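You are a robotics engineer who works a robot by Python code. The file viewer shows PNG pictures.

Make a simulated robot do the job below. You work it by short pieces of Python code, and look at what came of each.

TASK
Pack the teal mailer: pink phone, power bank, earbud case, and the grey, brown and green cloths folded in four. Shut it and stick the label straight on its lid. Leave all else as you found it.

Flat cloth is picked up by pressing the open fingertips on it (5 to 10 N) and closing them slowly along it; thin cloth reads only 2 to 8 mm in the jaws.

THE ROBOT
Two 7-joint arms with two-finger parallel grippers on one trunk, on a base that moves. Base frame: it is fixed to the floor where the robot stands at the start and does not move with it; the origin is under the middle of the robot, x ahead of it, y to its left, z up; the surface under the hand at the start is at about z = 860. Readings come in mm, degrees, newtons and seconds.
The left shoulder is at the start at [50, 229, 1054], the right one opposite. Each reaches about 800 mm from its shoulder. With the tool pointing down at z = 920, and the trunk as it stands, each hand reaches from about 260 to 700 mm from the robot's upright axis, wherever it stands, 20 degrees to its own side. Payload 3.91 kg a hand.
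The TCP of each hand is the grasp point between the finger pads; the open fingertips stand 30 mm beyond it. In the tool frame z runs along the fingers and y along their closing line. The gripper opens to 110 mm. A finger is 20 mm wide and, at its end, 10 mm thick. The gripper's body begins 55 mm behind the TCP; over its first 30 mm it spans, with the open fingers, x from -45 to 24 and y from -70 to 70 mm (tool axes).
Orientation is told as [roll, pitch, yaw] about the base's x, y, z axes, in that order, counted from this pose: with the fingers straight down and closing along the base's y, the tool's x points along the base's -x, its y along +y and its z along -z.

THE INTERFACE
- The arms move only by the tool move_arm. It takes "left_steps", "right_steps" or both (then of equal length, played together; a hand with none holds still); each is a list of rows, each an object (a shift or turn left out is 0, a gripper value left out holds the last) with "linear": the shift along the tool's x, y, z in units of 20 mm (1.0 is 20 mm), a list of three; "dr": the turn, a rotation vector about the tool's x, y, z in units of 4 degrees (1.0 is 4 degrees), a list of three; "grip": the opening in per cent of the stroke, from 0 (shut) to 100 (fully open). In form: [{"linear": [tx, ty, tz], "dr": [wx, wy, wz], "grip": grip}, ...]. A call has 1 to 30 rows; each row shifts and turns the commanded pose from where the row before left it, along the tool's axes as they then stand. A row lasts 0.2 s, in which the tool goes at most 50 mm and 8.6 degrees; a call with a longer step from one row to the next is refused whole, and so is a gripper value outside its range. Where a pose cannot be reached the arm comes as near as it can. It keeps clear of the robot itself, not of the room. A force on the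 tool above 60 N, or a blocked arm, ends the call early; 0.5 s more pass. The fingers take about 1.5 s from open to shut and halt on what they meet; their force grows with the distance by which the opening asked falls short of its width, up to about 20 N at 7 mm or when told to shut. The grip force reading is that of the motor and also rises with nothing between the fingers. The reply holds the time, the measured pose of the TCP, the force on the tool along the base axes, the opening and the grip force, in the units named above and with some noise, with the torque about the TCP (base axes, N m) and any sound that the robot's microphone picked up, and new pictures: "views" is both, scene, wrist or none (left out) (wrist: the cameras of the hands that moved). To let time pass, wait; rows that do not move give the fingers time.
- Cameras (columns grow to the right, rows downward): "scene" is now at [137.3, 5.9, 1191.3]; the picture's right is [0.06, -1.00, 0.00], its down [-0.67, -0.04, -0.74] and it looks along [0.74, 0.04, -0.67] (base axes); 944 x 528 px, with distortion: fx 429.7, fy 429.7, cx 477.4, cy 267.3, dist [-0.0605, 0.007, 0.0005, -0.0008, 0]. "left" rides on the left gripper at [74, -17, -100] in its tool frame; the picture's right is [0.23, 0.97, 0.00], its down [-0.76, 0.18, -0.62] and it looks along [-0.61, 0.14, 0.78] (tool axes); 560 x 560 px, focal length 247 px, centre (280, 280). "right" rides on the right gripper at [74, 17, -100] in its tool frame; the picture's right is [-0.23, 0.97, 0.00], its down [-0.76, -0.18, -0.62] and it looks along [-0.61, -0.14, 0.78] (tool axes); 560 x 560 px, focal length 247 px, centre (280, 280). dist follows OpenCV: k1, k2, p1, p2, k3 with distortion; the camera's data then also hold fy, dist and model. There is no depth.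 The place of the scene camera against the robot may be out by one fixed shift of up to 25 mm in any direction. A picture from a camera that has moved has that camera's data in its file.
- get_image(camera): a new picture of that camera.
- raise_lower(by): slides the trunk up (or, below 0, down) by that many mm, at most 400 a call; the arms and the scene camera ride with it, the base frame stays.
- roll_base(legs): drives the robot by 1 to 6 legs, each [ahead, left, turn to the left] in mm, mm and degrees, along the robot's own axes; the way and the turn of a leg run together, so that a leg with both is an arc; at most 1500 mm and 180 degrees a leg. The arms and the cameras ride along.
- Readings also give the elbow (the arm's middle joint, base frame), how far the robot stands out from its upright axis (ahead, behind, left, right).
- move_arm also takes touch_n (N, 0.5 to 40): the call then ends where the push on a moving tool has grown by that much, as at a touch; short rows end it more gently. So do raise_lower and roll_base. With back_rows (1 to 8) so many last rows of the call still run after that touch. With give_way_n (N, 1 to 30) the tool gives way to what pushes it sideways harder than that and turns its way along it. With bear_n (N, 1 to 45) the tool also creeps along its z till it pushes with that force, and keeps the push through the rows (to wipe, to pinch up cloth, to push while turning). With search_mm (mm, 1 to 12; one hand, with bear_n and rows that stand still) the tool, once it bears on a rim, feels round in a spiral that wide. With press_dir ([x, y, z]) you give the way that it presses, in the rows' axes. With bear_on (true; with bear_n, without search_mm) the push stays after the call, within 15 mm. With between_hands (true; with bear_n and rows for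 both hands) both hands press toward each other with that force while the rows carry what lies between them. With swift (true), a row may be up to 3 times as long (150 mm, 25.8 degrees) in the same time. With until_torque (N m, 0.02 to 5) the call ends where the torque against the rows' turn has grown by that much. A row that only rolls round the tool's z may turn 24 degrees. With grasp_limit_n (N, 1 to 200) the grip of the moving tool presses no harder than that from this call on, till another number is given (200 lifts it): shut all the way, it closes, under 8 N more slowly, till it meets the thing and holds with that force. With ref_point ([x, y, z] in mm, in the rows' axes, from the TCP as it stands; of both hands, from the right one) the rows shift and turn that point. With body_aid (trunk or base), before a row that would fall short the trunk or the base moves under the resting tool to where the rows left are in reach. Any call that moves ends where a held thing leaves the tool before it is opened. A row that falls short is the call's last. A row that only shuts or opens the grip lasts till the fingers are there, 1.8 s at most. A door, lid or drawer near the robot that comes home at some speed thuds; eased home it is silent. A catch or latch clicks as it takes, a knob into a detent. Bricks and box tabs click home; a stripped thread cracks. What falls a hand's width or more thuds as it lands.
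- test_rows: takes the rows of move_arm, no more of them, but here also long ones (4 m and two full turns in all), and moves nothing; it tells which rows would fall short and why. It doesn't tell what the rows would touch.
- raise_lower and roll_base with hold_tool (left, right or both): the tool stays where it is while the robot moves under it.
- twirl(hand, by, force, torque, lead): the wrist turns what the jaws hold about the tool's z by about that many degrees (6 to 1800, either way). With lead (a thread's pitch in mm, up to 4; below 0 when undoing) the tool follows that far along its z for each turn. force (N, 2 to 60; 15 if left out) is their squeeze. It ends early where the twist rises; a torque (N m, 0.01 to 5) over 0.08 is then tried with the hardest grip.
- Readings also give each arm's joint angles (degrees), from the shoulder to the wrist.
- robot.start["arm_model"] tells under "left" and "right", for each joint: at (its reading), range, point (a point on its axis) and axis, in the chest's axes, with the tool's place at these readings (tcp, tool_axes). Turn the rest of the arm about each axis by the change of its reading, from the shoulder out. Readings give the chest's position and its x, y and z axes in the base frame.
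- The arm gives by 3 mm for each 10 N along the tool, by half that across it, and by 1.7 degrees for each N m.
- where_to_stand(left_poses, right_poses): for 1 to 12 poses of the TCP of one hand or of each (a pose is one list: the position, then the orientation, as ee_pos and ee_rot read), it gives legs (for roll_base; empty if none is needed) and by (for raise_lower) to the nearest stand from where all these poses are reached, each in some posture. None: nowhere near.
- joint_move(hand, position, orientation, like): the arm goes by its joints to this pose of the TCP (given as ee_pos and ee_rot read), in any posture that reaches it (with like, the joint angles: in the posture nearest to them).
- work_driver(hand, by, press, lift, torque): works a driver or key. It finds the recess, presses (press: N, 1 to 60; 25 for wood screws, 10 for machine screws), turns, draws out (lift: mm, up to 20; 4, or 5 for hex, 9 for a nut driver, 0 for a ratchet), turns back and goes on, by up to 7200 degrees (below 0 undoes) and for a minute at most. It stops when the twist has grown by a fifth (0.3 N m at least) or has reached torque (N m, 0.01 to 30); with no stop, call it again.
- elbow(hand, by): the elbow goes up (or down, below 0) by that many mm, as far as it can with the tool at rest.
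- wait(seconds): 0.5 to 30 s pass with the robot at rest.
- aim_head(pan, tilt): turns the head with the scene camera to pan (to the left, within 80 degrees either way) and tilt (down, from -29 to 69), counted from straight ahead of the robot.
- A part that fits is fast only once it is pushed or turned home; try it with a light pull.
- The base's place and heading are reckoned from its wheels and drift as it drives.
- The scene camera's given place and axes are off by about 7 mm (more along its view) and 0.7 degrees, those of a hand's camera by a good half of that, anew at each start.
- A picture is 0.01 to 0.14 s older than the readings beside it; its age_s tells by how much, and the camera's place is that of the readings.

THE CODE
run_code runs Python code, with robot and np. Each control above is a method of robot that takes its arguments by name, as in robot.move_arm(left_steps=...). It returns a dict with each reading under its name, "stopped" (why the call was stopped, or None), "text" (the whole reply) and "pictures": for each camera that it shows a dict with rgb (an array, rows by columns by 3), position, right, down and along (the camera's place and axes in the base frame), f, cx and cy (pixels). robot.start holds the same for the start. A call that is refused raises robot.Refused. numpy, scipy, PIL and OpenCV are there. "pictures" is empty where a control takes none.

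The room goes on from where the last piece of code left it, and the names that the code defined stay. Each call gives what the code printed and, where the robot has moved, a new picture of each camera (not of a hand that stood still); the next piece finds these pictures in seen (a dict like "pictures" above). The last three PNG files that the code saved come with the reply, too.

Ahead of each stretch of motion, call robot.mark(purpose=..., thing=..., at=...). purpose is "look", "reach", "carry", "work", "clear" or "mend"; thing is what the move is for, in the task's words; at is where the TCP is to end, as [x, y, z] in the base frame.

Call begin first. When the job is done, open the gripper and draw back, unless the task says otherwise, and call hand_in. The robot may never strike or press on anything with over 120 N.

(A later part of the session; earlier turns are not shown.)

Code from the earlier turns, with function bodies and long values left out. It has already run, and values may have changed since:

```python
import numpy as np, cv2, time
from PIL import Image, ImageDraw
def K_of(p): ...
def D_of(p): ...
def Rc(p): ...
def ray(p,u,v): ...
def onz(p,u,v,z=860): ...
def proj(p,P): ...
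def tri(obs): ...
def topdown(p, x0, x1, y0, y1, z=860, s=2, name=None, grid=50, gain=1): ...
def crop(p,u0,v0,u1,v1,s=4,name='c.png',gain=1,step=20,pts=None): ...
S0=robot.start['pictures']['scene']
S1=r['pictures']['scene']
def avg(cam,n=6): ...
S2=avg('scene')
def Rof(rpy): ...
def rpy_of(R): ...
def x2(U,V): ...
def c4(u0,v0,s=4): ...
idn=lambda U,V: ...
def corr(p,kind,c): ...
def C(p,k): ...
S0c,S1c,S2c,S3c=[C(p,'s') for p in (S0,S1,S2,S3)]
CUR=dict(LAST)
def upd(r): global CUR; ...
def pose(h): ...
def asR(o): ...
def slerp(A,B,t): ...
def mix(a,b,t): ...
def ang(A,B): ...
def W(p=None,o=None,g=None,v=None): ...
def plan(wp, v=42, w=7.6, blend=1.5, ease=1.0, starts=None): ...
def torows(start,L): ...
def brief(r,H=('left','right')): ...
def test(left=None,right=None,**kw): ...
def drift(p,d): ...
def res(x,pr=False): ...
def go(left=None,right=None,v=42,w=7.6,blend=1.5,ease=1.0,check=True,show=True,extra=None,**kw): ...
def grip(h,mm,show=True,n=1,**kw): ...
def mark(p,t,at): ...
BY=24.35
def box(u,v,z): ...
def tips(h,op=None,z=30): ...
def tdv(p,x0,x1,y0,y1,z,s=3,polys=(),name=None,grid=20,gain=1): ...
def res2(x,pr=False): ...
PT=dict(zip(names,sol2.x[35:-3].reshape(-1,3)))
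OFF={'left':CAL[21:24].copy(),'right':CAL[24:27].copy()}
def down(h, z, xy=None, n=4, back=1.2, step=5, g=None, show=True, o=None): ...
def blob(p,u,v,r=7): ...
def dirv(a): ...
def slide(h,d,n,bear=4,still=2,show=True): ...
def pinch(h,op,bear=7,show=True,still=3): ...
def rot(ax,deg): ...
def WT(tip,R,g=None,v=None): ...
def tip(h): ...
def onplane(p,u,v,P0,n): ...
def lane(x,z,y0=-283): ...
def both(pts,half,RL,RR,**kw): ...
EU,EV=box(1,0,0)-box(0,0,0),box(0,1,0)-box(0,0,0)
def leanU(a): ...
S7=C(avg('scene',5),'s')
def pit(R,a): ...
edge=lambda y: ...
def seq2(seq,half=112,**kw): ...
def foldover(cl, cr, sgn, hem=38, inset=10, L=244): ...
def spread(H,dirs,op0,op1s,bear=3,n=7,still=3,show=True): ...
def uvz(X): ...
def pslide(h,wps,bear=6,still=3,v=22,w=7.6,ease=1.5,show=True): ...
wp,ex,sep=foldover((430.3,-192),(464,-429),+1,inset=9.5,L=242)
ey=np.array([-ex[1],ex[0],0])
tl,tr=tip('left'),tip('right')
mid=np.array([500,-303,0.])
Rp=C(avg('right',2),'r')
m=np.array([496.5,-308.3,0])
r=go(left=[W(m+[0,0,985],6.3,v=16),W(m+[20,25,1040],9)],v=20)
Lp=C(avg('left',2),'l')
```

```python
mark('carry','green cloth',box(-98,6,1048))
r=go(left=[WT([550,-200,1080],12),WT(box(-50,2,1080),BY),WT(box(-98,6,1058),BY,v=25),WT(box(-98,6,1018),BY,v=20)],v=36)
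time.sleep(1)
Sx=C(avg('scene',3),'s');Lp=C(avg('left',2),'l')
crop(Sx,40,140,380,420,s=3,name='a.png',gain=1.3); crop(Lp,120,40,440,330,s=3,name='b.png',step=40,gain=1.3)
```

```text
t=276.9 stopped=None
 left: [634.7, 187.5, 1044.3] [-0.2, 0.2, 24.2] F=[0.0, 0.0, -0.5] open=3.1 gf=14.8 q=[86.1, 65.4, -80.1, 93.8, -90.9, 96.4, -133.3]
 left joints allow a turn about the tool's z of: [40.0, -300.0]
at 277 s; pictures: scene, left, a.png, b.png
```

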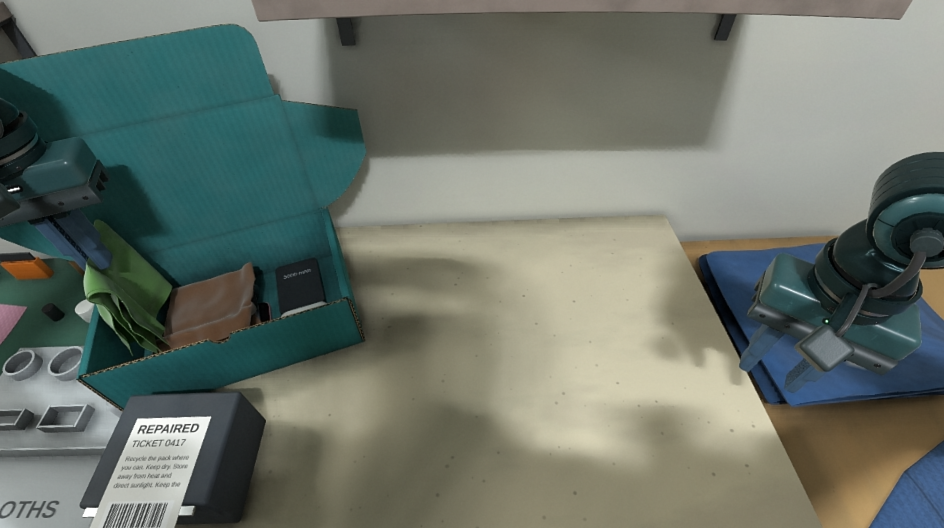

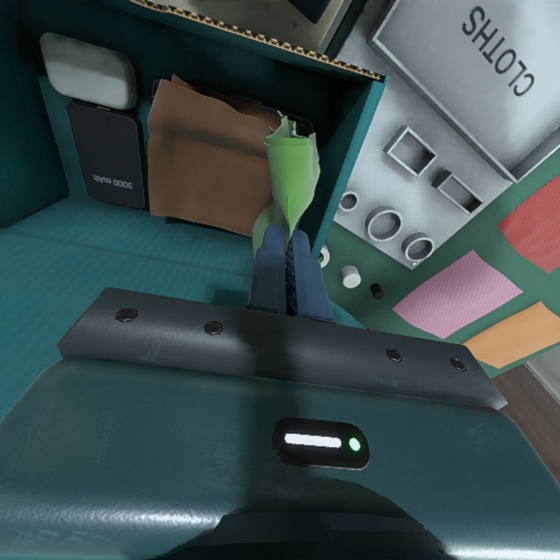

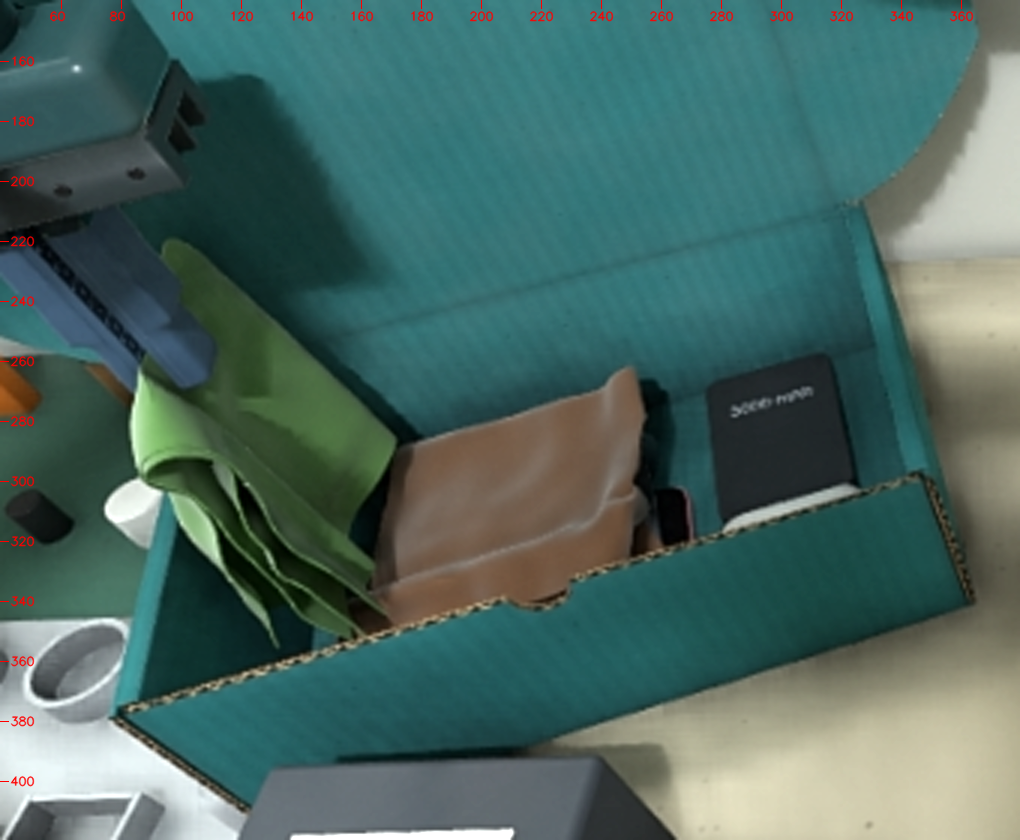

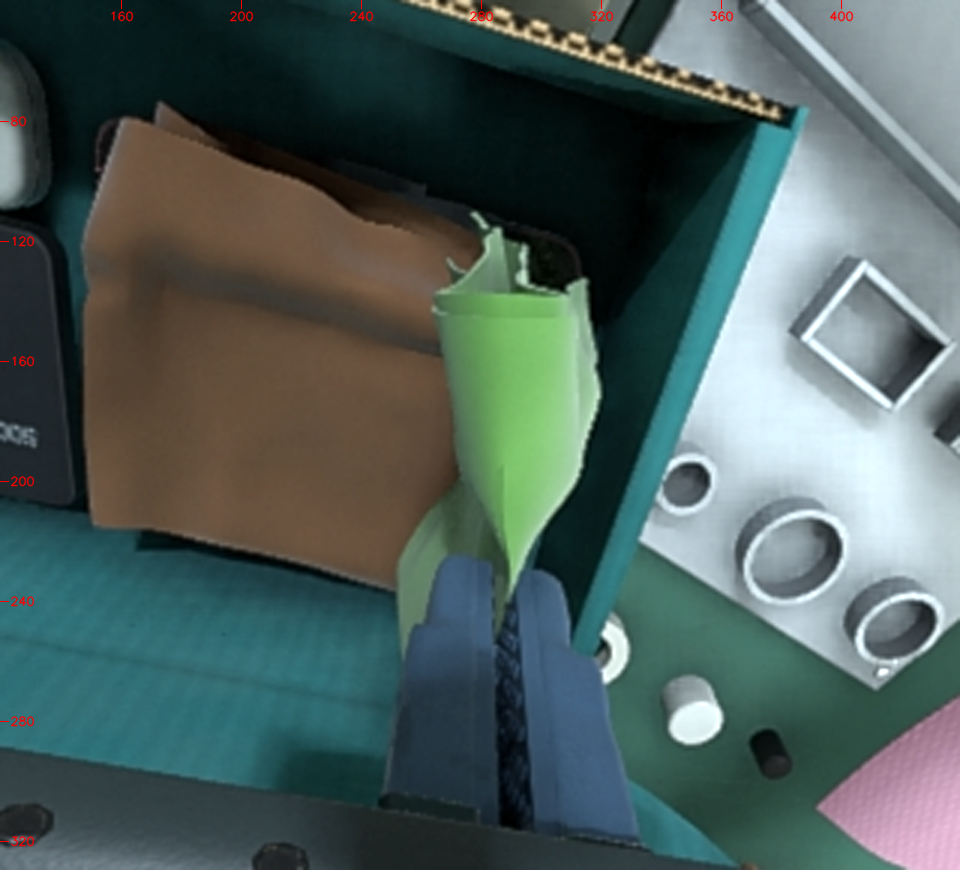

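```python
for n,a,b in [('c1',(168.5,343.5),(277.5,111)),('c2',(164,329),(269,126)),('c3',(132,354.5),(314,133)),('c4',(158,351),(293,121))]:
    X,e=tri([(Sx,*a),(Lp,*b)]);print(n,uvz(X),e)
for z in (905,915,925): print(uvz(onz(Sx,172,286,z)))
```

```text
c1 [-78.1 -48.7 911.5] [5.8, 5.8]
c2 [-74.6 -39.5 928.1] [5.0, 5.0]
c3 [-115.7  -44.   909.4] [0.1, 0.1]
c4 [-93.8 -45.4 901.6] [3.9, 3.9]
[-80.  58. 905.]
[-74.2  46.8 915. ]
[-68.5  35.7 925. ]
at 277 s; pictures: none, as the robot has not moved
```

```python
mark('carry','green cloth',box(22,6,940))
r=go(left=[WT(box(-68,7,994),leanU(8)),WT(box(8,7,915),leanU(32))],v=13,w=4)
Sx=C(avg('scene',3),'s');Lp=C(avg('left',2),'l')
crop(Sx,60,200,380,420,s=4,name='a.png',gain=1.3); crop(Lp,160,60,460,330,s=3,name='b.png',step=40,gain=1.3)
```

```text
t=280.6 stopped=None
 left: [688.4, 75.8, 941.7] [31.8, -0.1, 24.5] F=[0.2, 0.2, -0.2] open=3.1 gf=14.5 q=[86.4, 29.0, -103.9, 75.3, -102.2, 103.2, -114.4]
 left joints allow a turn about the tool's z of: [50.0, -290.0]
at 281 s; pictures: scene, left, a.png, b.png
```

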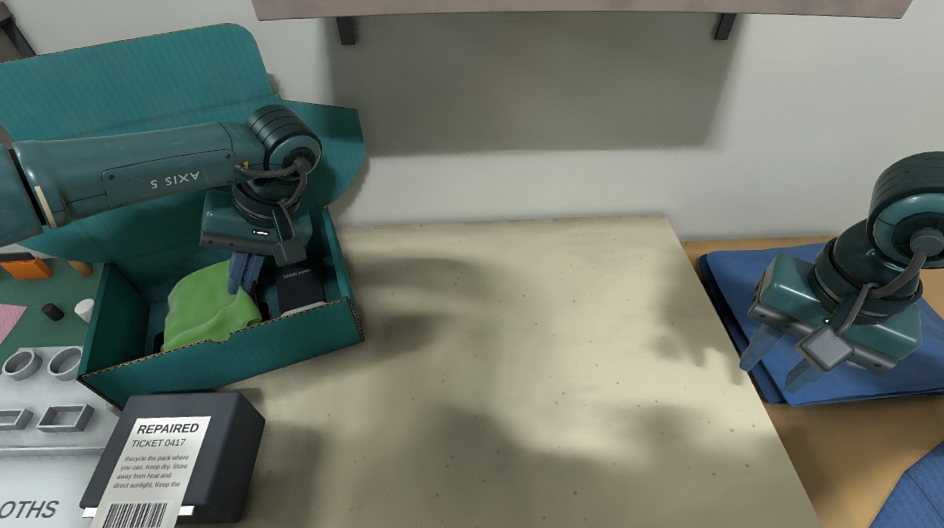

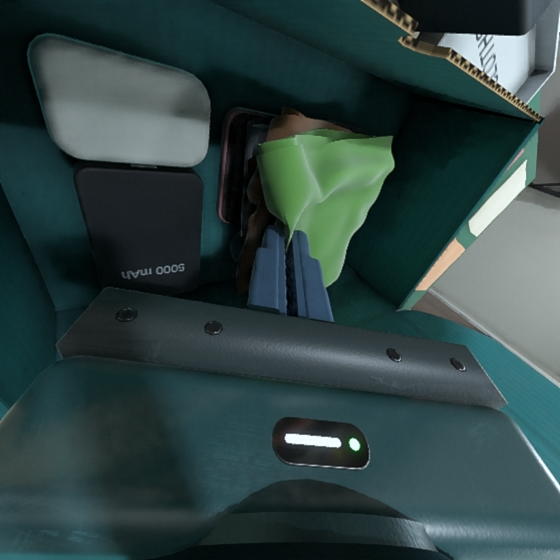

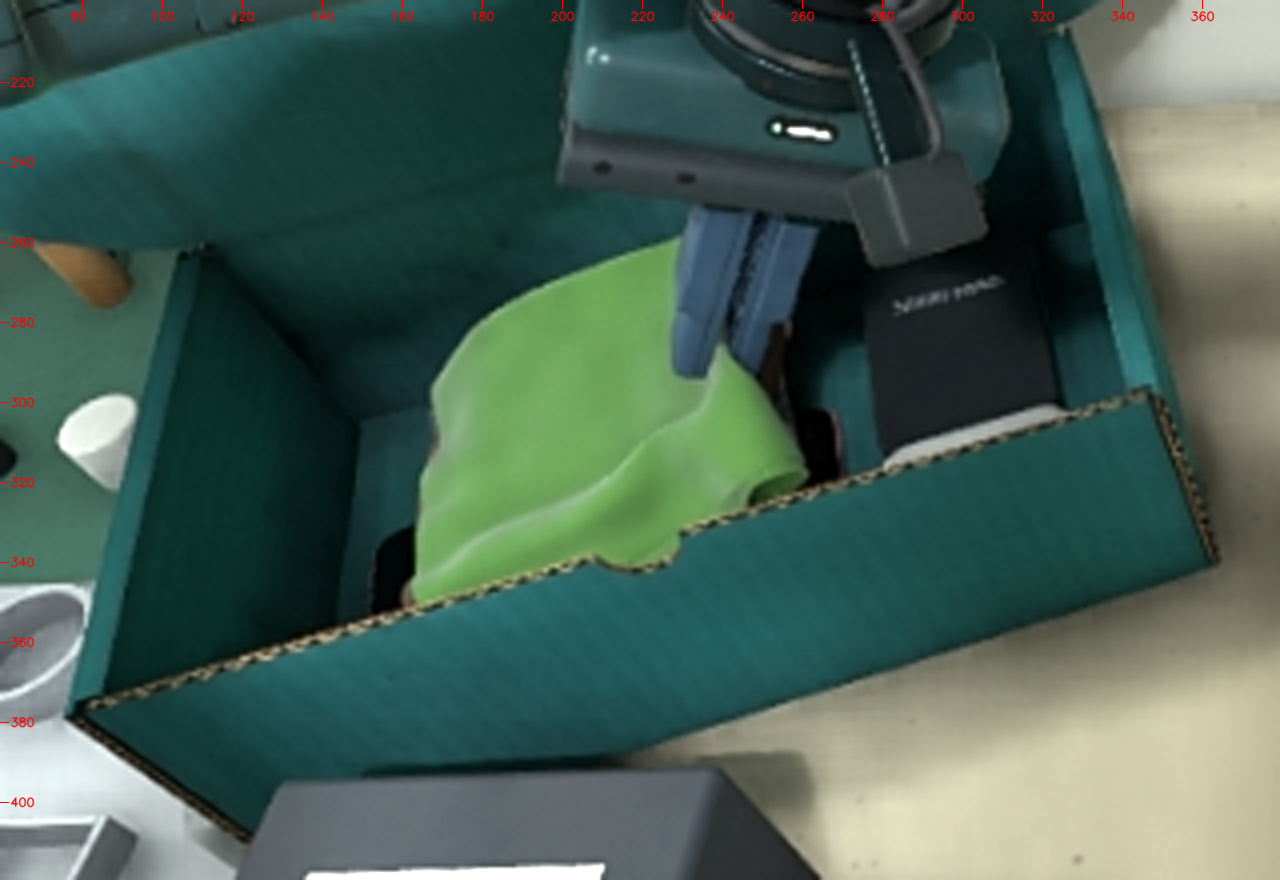

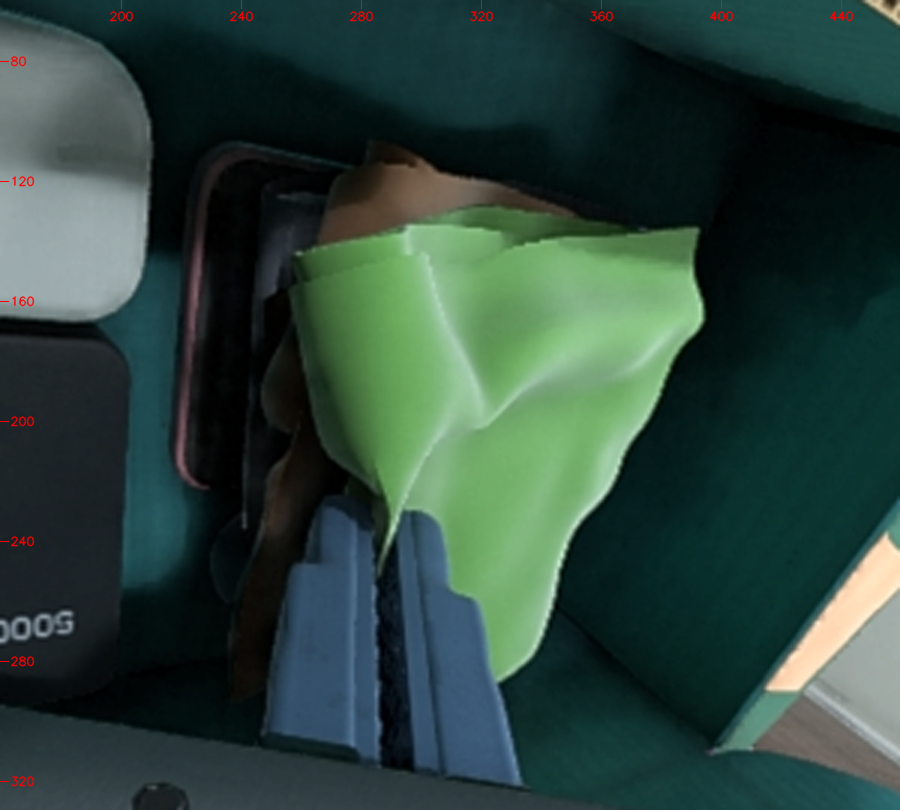

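```python
mark('clear','green cloth',box(0,-10,1035))
grip('left',19)
R=pose('left')[1]
go(left=[WT(tip('left')-R[:,2]*40,leanU(30),v=15),WT(box(0,-10,1005),BY)],v=30)
S=C(avg('scene'),'s');Lp=C(avg('left'),'l')
crop(S,60,200,380,420,s=4,name='a.png',gain=1.3); crop(Lp,80,0,480,360,s=3,name='b.png',step=40,gain=1.3)
```

```text
t=281.4 stopped=None
 left: [688.2, 75.8, 941.8] [31.8, -0.1, 24.5] F=[0.3, 0.1, -0.4] open=19.0 gf=0.0 q=[86.4, 29.1, -103.8, 75.3, -102.2, 103.1, -114.4]
 left joints allow a turn about the tool's z of: [50.0, -290.0]
t=283.5 stopped=None
 left: [662.0, 91.2, 1035.4] [-0.1, -0.4, 24.5] F=[-0.1, 0.0, -0.4] open=19.0 gf=0.1 q=[94.5, 53.6, -93.0, 96.0, -87.6, 90.0, -119.0]
 left joints allow a turn about the tool's z of: [50.0, -290.0]
at 283 s; pictures: scene, left, a.png, b.png
```

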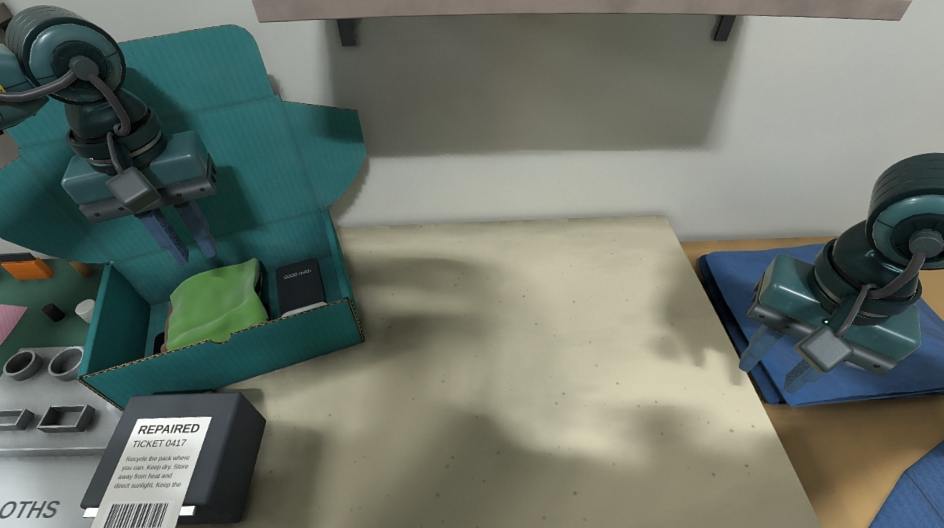

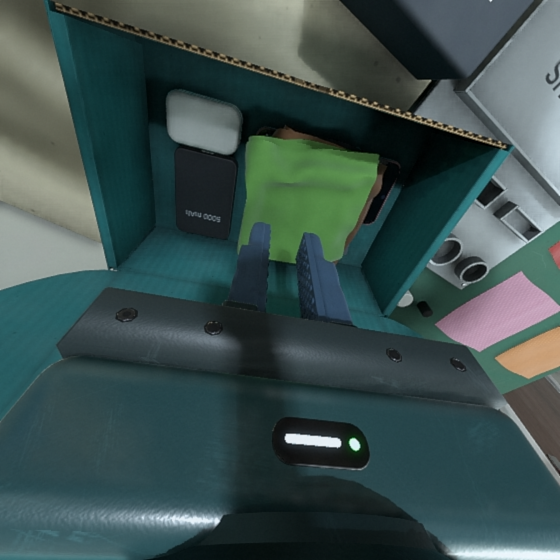

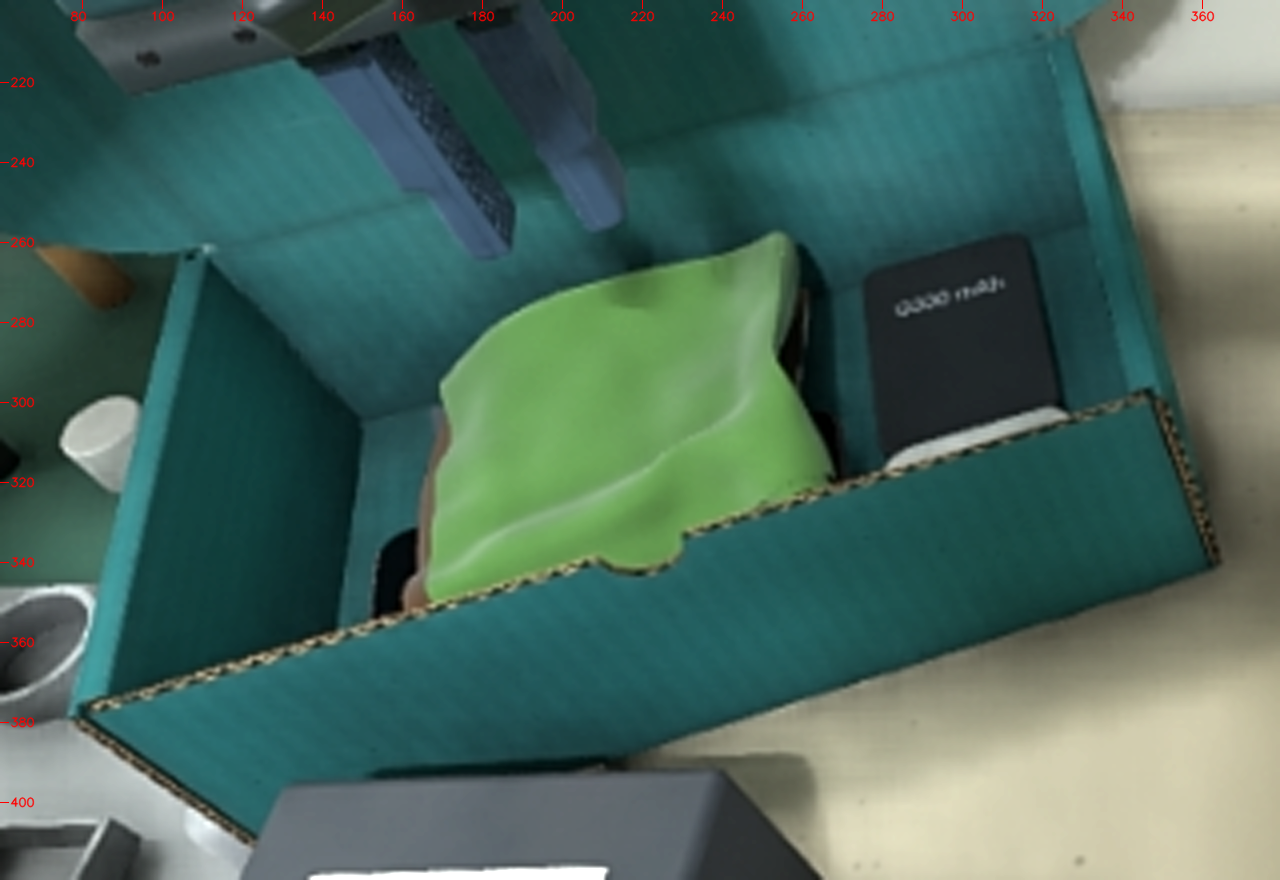

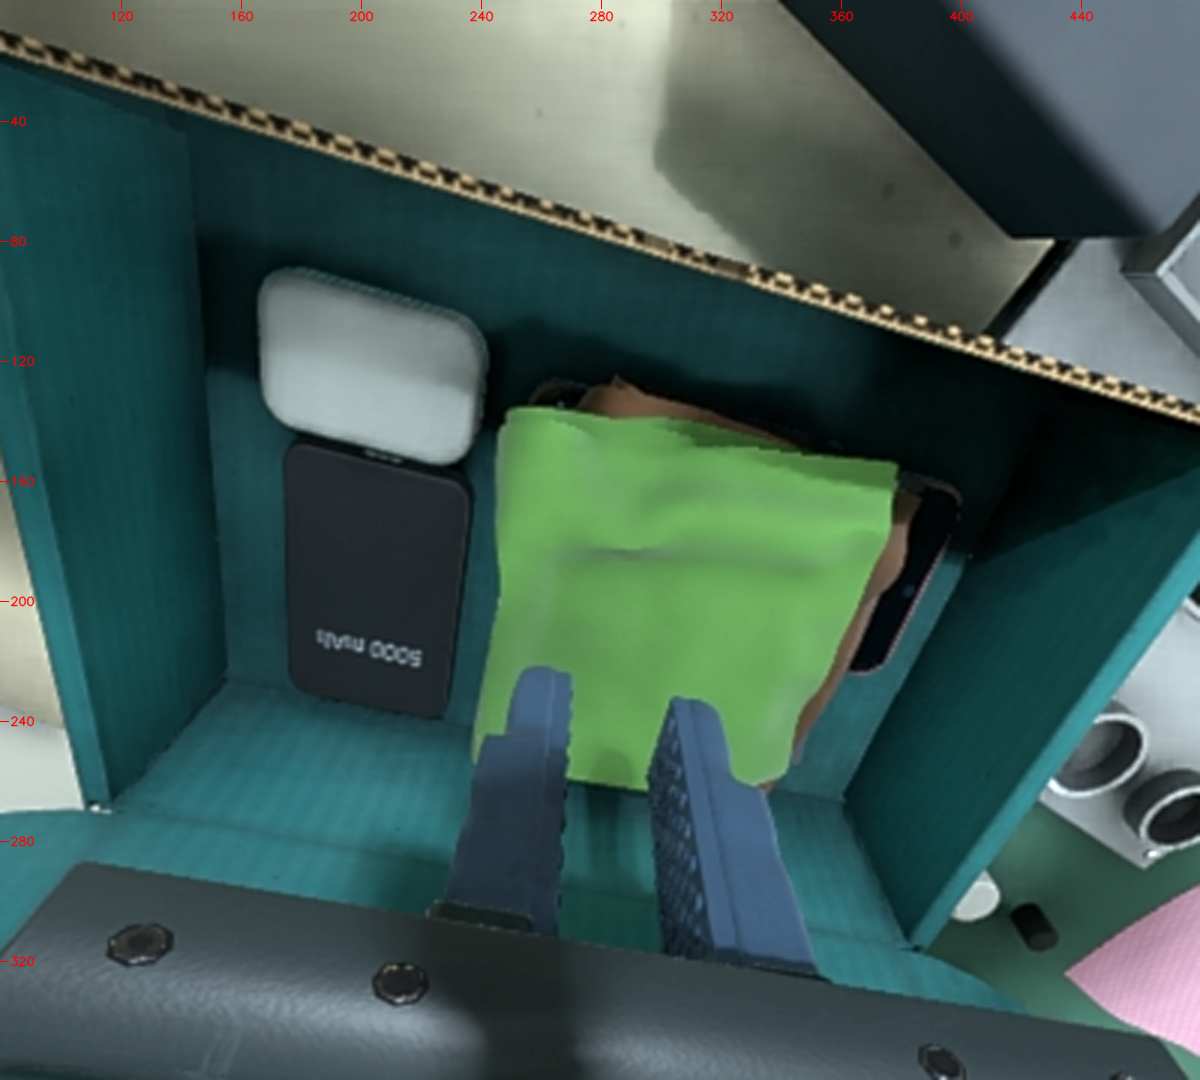

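```python
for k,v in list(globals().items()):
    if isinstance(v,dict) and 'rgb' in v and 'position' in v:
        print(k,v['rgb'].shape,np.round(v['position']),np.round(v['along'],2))
print({k:np.round(v,1).tolist() for k,v in PT.items()})
import os,glob;print(os.getcwd(),glob.glob('*.png'))
print(CUR['stands out'],CUR['head pan, tilt'])
```

```text
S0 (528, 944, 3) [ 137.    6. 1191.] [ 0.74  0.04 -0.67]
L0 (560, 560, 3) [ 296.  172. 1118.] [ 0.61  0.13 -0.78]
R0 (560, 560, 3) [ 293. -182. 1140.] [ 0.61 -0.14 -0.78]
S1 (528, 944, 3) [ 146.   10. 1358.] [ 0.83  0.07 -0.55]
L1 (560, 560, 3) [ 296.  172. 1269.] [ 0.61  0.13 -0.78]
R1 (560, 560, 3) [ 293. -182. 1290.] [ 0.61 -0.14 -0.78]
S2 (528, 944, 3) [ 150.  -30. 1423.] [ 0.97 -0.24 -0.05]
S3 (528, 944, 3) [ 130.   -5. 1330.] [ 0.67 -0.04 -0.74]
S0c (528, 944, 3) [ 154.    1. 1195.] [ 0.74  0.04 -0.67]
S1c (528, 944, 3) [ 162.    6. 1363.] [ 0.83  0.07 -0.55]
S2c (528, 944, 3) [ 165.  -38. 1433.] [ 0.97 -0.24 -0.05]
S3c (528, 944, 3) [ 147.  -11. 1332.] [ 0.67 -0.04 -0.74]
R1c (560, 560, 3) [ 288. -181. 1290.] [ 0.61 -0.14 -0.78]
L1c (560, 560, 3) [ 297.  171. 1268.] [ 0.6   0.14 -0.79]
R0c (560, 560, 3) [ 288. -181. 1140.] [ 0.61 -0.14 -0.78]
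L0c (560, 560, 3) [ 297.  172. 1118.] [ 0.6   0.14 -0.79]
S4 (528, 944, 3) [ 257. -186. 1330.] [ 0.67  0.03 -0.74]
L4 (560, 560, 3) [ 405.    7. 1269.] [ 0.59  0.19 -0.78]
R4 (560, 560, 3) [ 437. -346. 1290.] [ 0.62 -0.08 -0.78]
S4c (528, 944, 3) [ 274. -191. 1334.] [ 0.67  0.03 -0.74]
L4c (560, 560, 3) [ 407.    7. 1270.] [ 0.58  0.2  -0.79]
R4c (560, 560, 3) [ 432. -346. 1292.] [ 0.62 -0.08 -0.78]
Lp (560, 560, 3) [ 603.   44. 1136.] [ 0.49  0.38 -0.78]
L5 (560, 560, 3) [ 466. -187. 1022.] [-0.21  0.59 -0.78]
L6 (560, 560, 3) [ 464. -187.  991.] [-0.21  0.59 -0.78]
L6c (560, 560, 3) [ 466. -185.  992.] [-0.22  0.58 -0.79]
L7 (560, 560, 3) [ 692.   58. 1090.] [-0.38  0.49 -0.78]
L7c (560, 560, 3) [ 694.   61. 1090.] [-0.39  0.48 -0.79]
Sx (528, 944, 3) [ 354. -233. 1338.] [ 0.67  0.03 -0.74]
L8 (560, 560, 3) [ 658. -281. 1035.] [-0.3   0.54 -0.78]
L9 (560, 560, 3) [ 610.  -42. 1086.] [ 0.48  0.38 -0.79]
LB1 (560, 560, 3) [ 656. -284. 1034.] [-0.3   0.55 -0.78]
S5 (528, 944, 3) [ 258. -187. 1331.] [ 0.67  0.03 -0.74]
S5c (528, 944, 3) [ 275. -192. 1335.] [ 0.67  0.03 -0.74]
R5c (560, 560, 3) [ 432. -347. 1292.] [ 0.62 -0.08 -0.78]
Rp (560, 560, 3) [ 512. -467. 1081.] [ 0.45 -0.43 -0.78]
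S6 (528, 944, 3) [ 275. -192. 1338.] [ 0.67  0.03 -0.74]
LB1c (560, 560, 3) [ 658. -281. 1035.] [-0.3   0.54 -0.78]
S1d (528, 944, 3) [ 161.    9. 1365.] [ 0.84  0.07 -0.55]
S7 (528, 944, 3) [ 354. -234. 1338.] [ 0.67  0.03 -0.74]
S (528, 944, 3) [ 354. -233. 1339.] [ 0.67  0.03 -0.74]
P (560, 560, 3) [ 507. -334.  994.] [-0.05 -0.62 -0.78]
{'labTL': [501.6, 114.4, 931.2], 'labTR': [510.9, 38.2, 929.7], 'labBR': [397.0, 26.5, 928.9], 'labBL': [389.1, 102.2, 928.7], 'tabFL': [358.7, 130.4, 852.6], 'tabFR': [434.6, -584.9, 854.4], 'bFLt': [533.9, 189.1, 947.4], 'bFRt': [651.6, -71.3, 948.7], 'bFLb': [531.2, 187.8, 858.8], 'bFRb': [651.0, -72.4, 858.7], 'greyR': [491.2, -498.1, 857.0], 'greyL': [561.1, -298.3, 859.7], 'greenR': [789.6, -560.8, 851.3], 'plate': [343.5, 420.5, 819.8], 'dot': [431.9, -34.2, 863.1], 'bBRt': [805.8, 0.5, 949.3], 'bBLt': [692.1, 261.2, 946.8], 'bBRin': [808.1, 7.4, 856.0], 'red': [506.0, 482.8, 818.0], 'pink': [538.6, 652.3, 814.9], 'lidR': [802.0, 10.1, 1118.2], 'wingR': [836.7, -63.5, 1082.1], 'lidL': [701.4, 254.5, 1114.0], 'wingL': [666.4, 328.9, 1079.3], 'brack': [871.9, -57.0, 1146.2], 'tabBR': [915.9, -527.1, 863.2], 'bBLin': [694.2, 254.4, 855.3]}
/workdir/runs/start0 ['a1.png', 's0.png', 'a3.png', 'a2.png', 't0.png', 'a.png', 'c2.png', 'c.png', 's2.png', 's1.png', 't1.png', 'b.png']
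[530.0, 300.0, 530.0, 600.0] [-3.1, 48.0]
at 283 s; pictures: none, as the robot has not moved
```

```python
Image.fromarray(S2['rgb']).resize((1416,792),Image.BICUBIC).save('a.png')
Image.fromarray(S1['rgb']).resize((1416,792),Image.BICUBIC).save('b.png')
Image.fromarray(S0['rgb']).resize((1416,792),Image.BICUBIC).save('c.png')
```

```text
at 283 s; pictures: a.png, b.png, c.png
```

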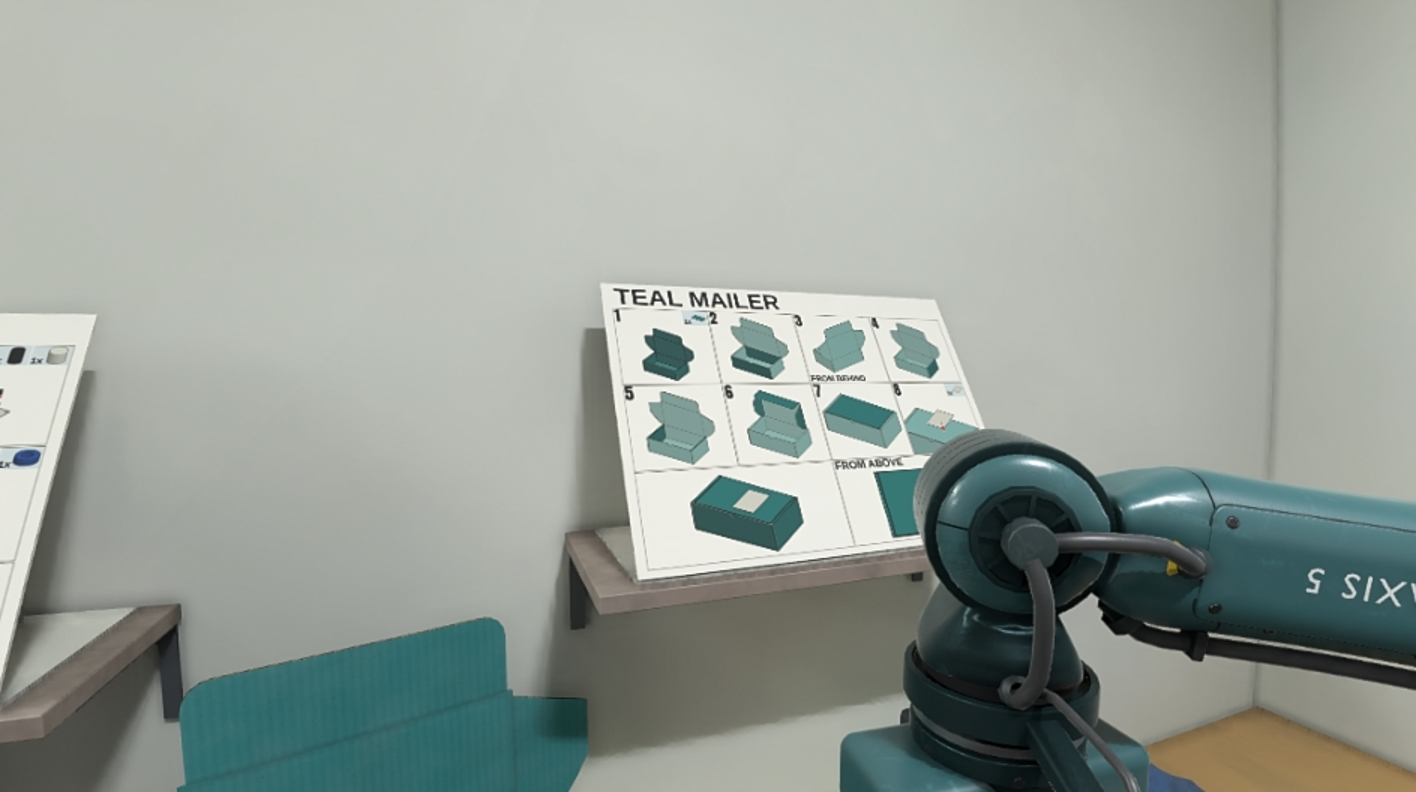

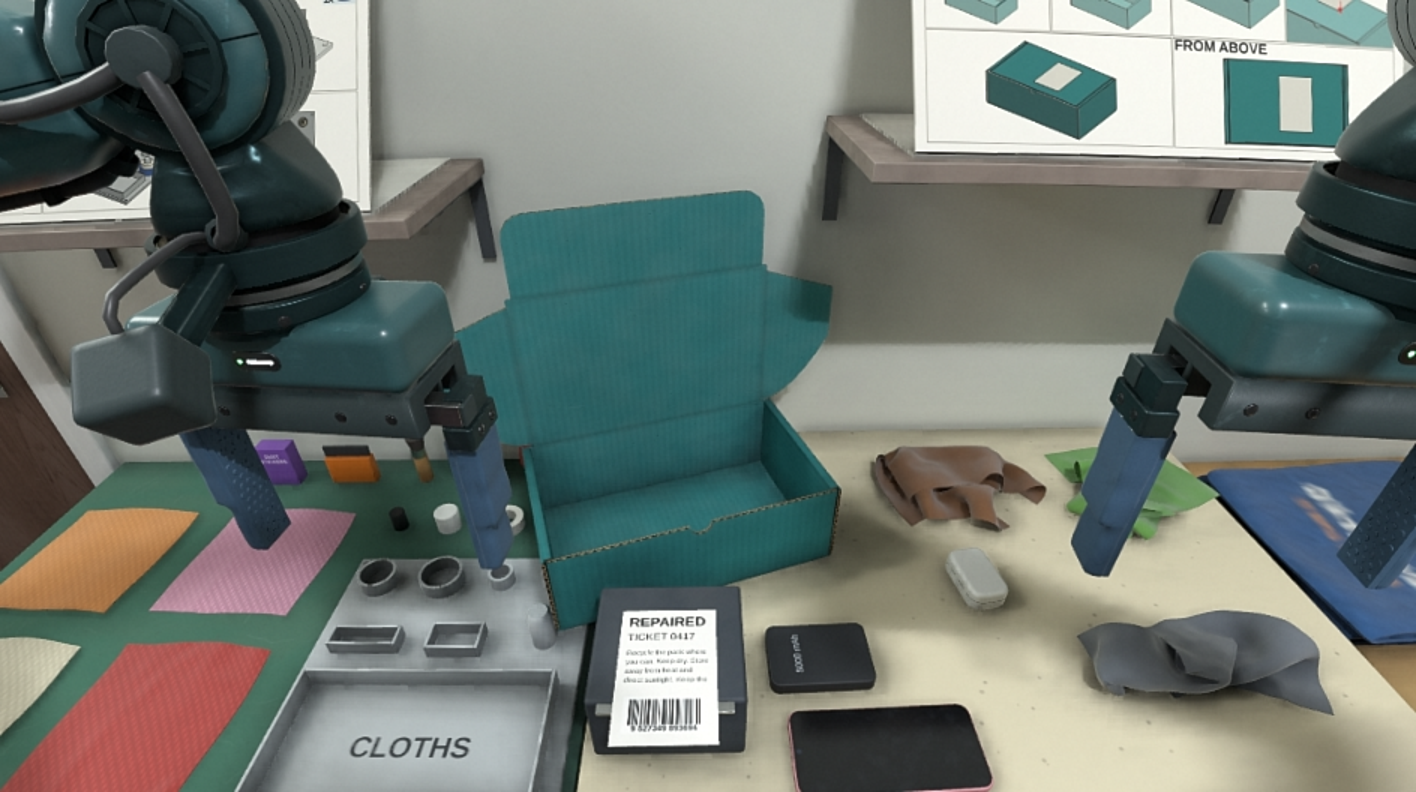

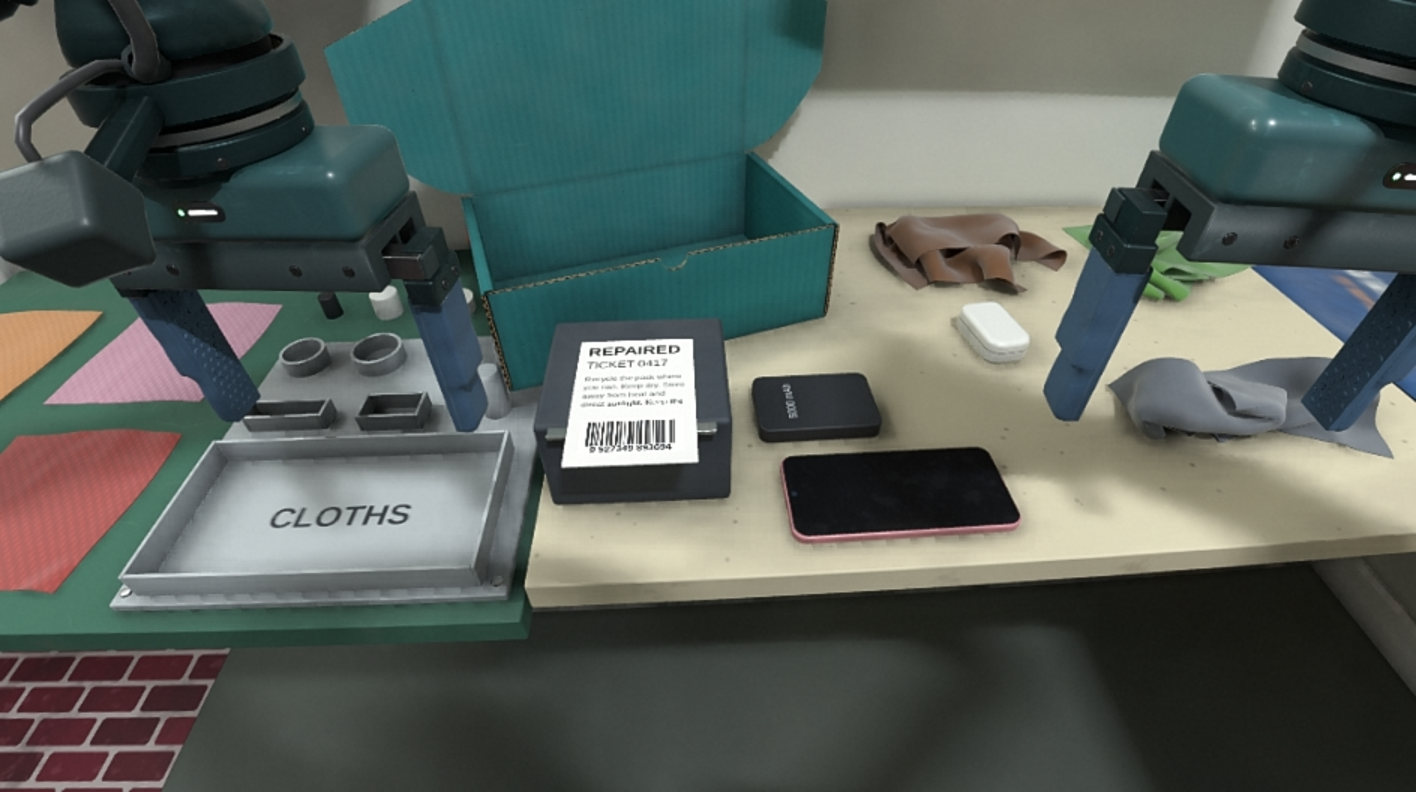

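```python
crop(S2,405,195,660,385,s=6,name='a.png',step=1000)
for k in ('lidR','lidL','wingR','wingL','bBRt','bBLt','bFRt','bFLt'): print(k,uvz(PT[k]))
def rect(p,O,A,B,a0,a1,b0,b1,s=2.5,gain=1.3,grid=20):
    aa=np.arange(a0,a1,1/s);bb=np.arange(b1,b0,-1/s);AA,BB=np.meshgrid(aa,bb)
    P=O+AA[...,None]*A+BB[...,None]*B;uv=proj(p,P.reshape(-1,3)).reshape(*AA.shape,2).astype(np.float32)
    im=cv2.remap(p['rgb'],uv[...,0],uv[...,1],cv2.INTER_CUBIC);im=np.clip(im*gain,0,255).astype(np.uint8)
    ov=im.copy()
    for a in range((a0//grid+1)*grid,a1,grid):
        c=int((a-a0)*s);cv2.line(ov,(c,0),(c,im.shape[0]),(255,0,0),1)
    for b in range((b0//grid+1)*grid,b1,grid):
        c=int((b1-b)*s);cv2.line(ov,(0,c),(im.shape[1],c),(255,0,0),1)
    im=cv2.addWeighted(im,.75,ov,.25,0)
    for a in range((a0//grid+1)*grid,a1,grid): cv2.putText(im,str(a),(int((a-a0)*s)-10,12),0,.38,(255,0,0),1,cv2.LINE_AA)
    for b in range((b0//grid+1)*grid,b1,grid): cv2.putText(im,str(b),(2,int((b1-b)*s)+4),0,.38,(255,0,0),1,cv2.LINE_AA)
    return im
H0=box(0,87,948);dl=(np.array(PT['lidR'])+PT['lidL'])/2-H0;dl-=EU*(dl@EU);print(np.linalg.norm(dl),np.degrees(np.arctan2(dl@EV,dl[2])));dl/=np.linalg.norm(dl)
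Image.fromarray(rect(S7,H0,EU,dl,-240,240,-40,280)).save('b.png')
Image.fromarray(rect(S0c,H0,EU,dl,-240,240,-40,280)).save('c.png')
```

```text
lidR [ 131.3   84.5 1118.2]
lidL [-132.9   93.6 1114. ]
wingR [ 212.6   85.8 1082.1]
wingL [-215.    92.5 1079.3]
bBRt [141.6  84.  949.3]
bBLt [-142.8   87.9  946.8]
bFRt [143.5 -86.1 948.7]
bFLt [-142.3  -85.9  947.4]
168.07209937636668 0.7095361051661581
at 283 s; pictures: a.png, b.png, c.png
```

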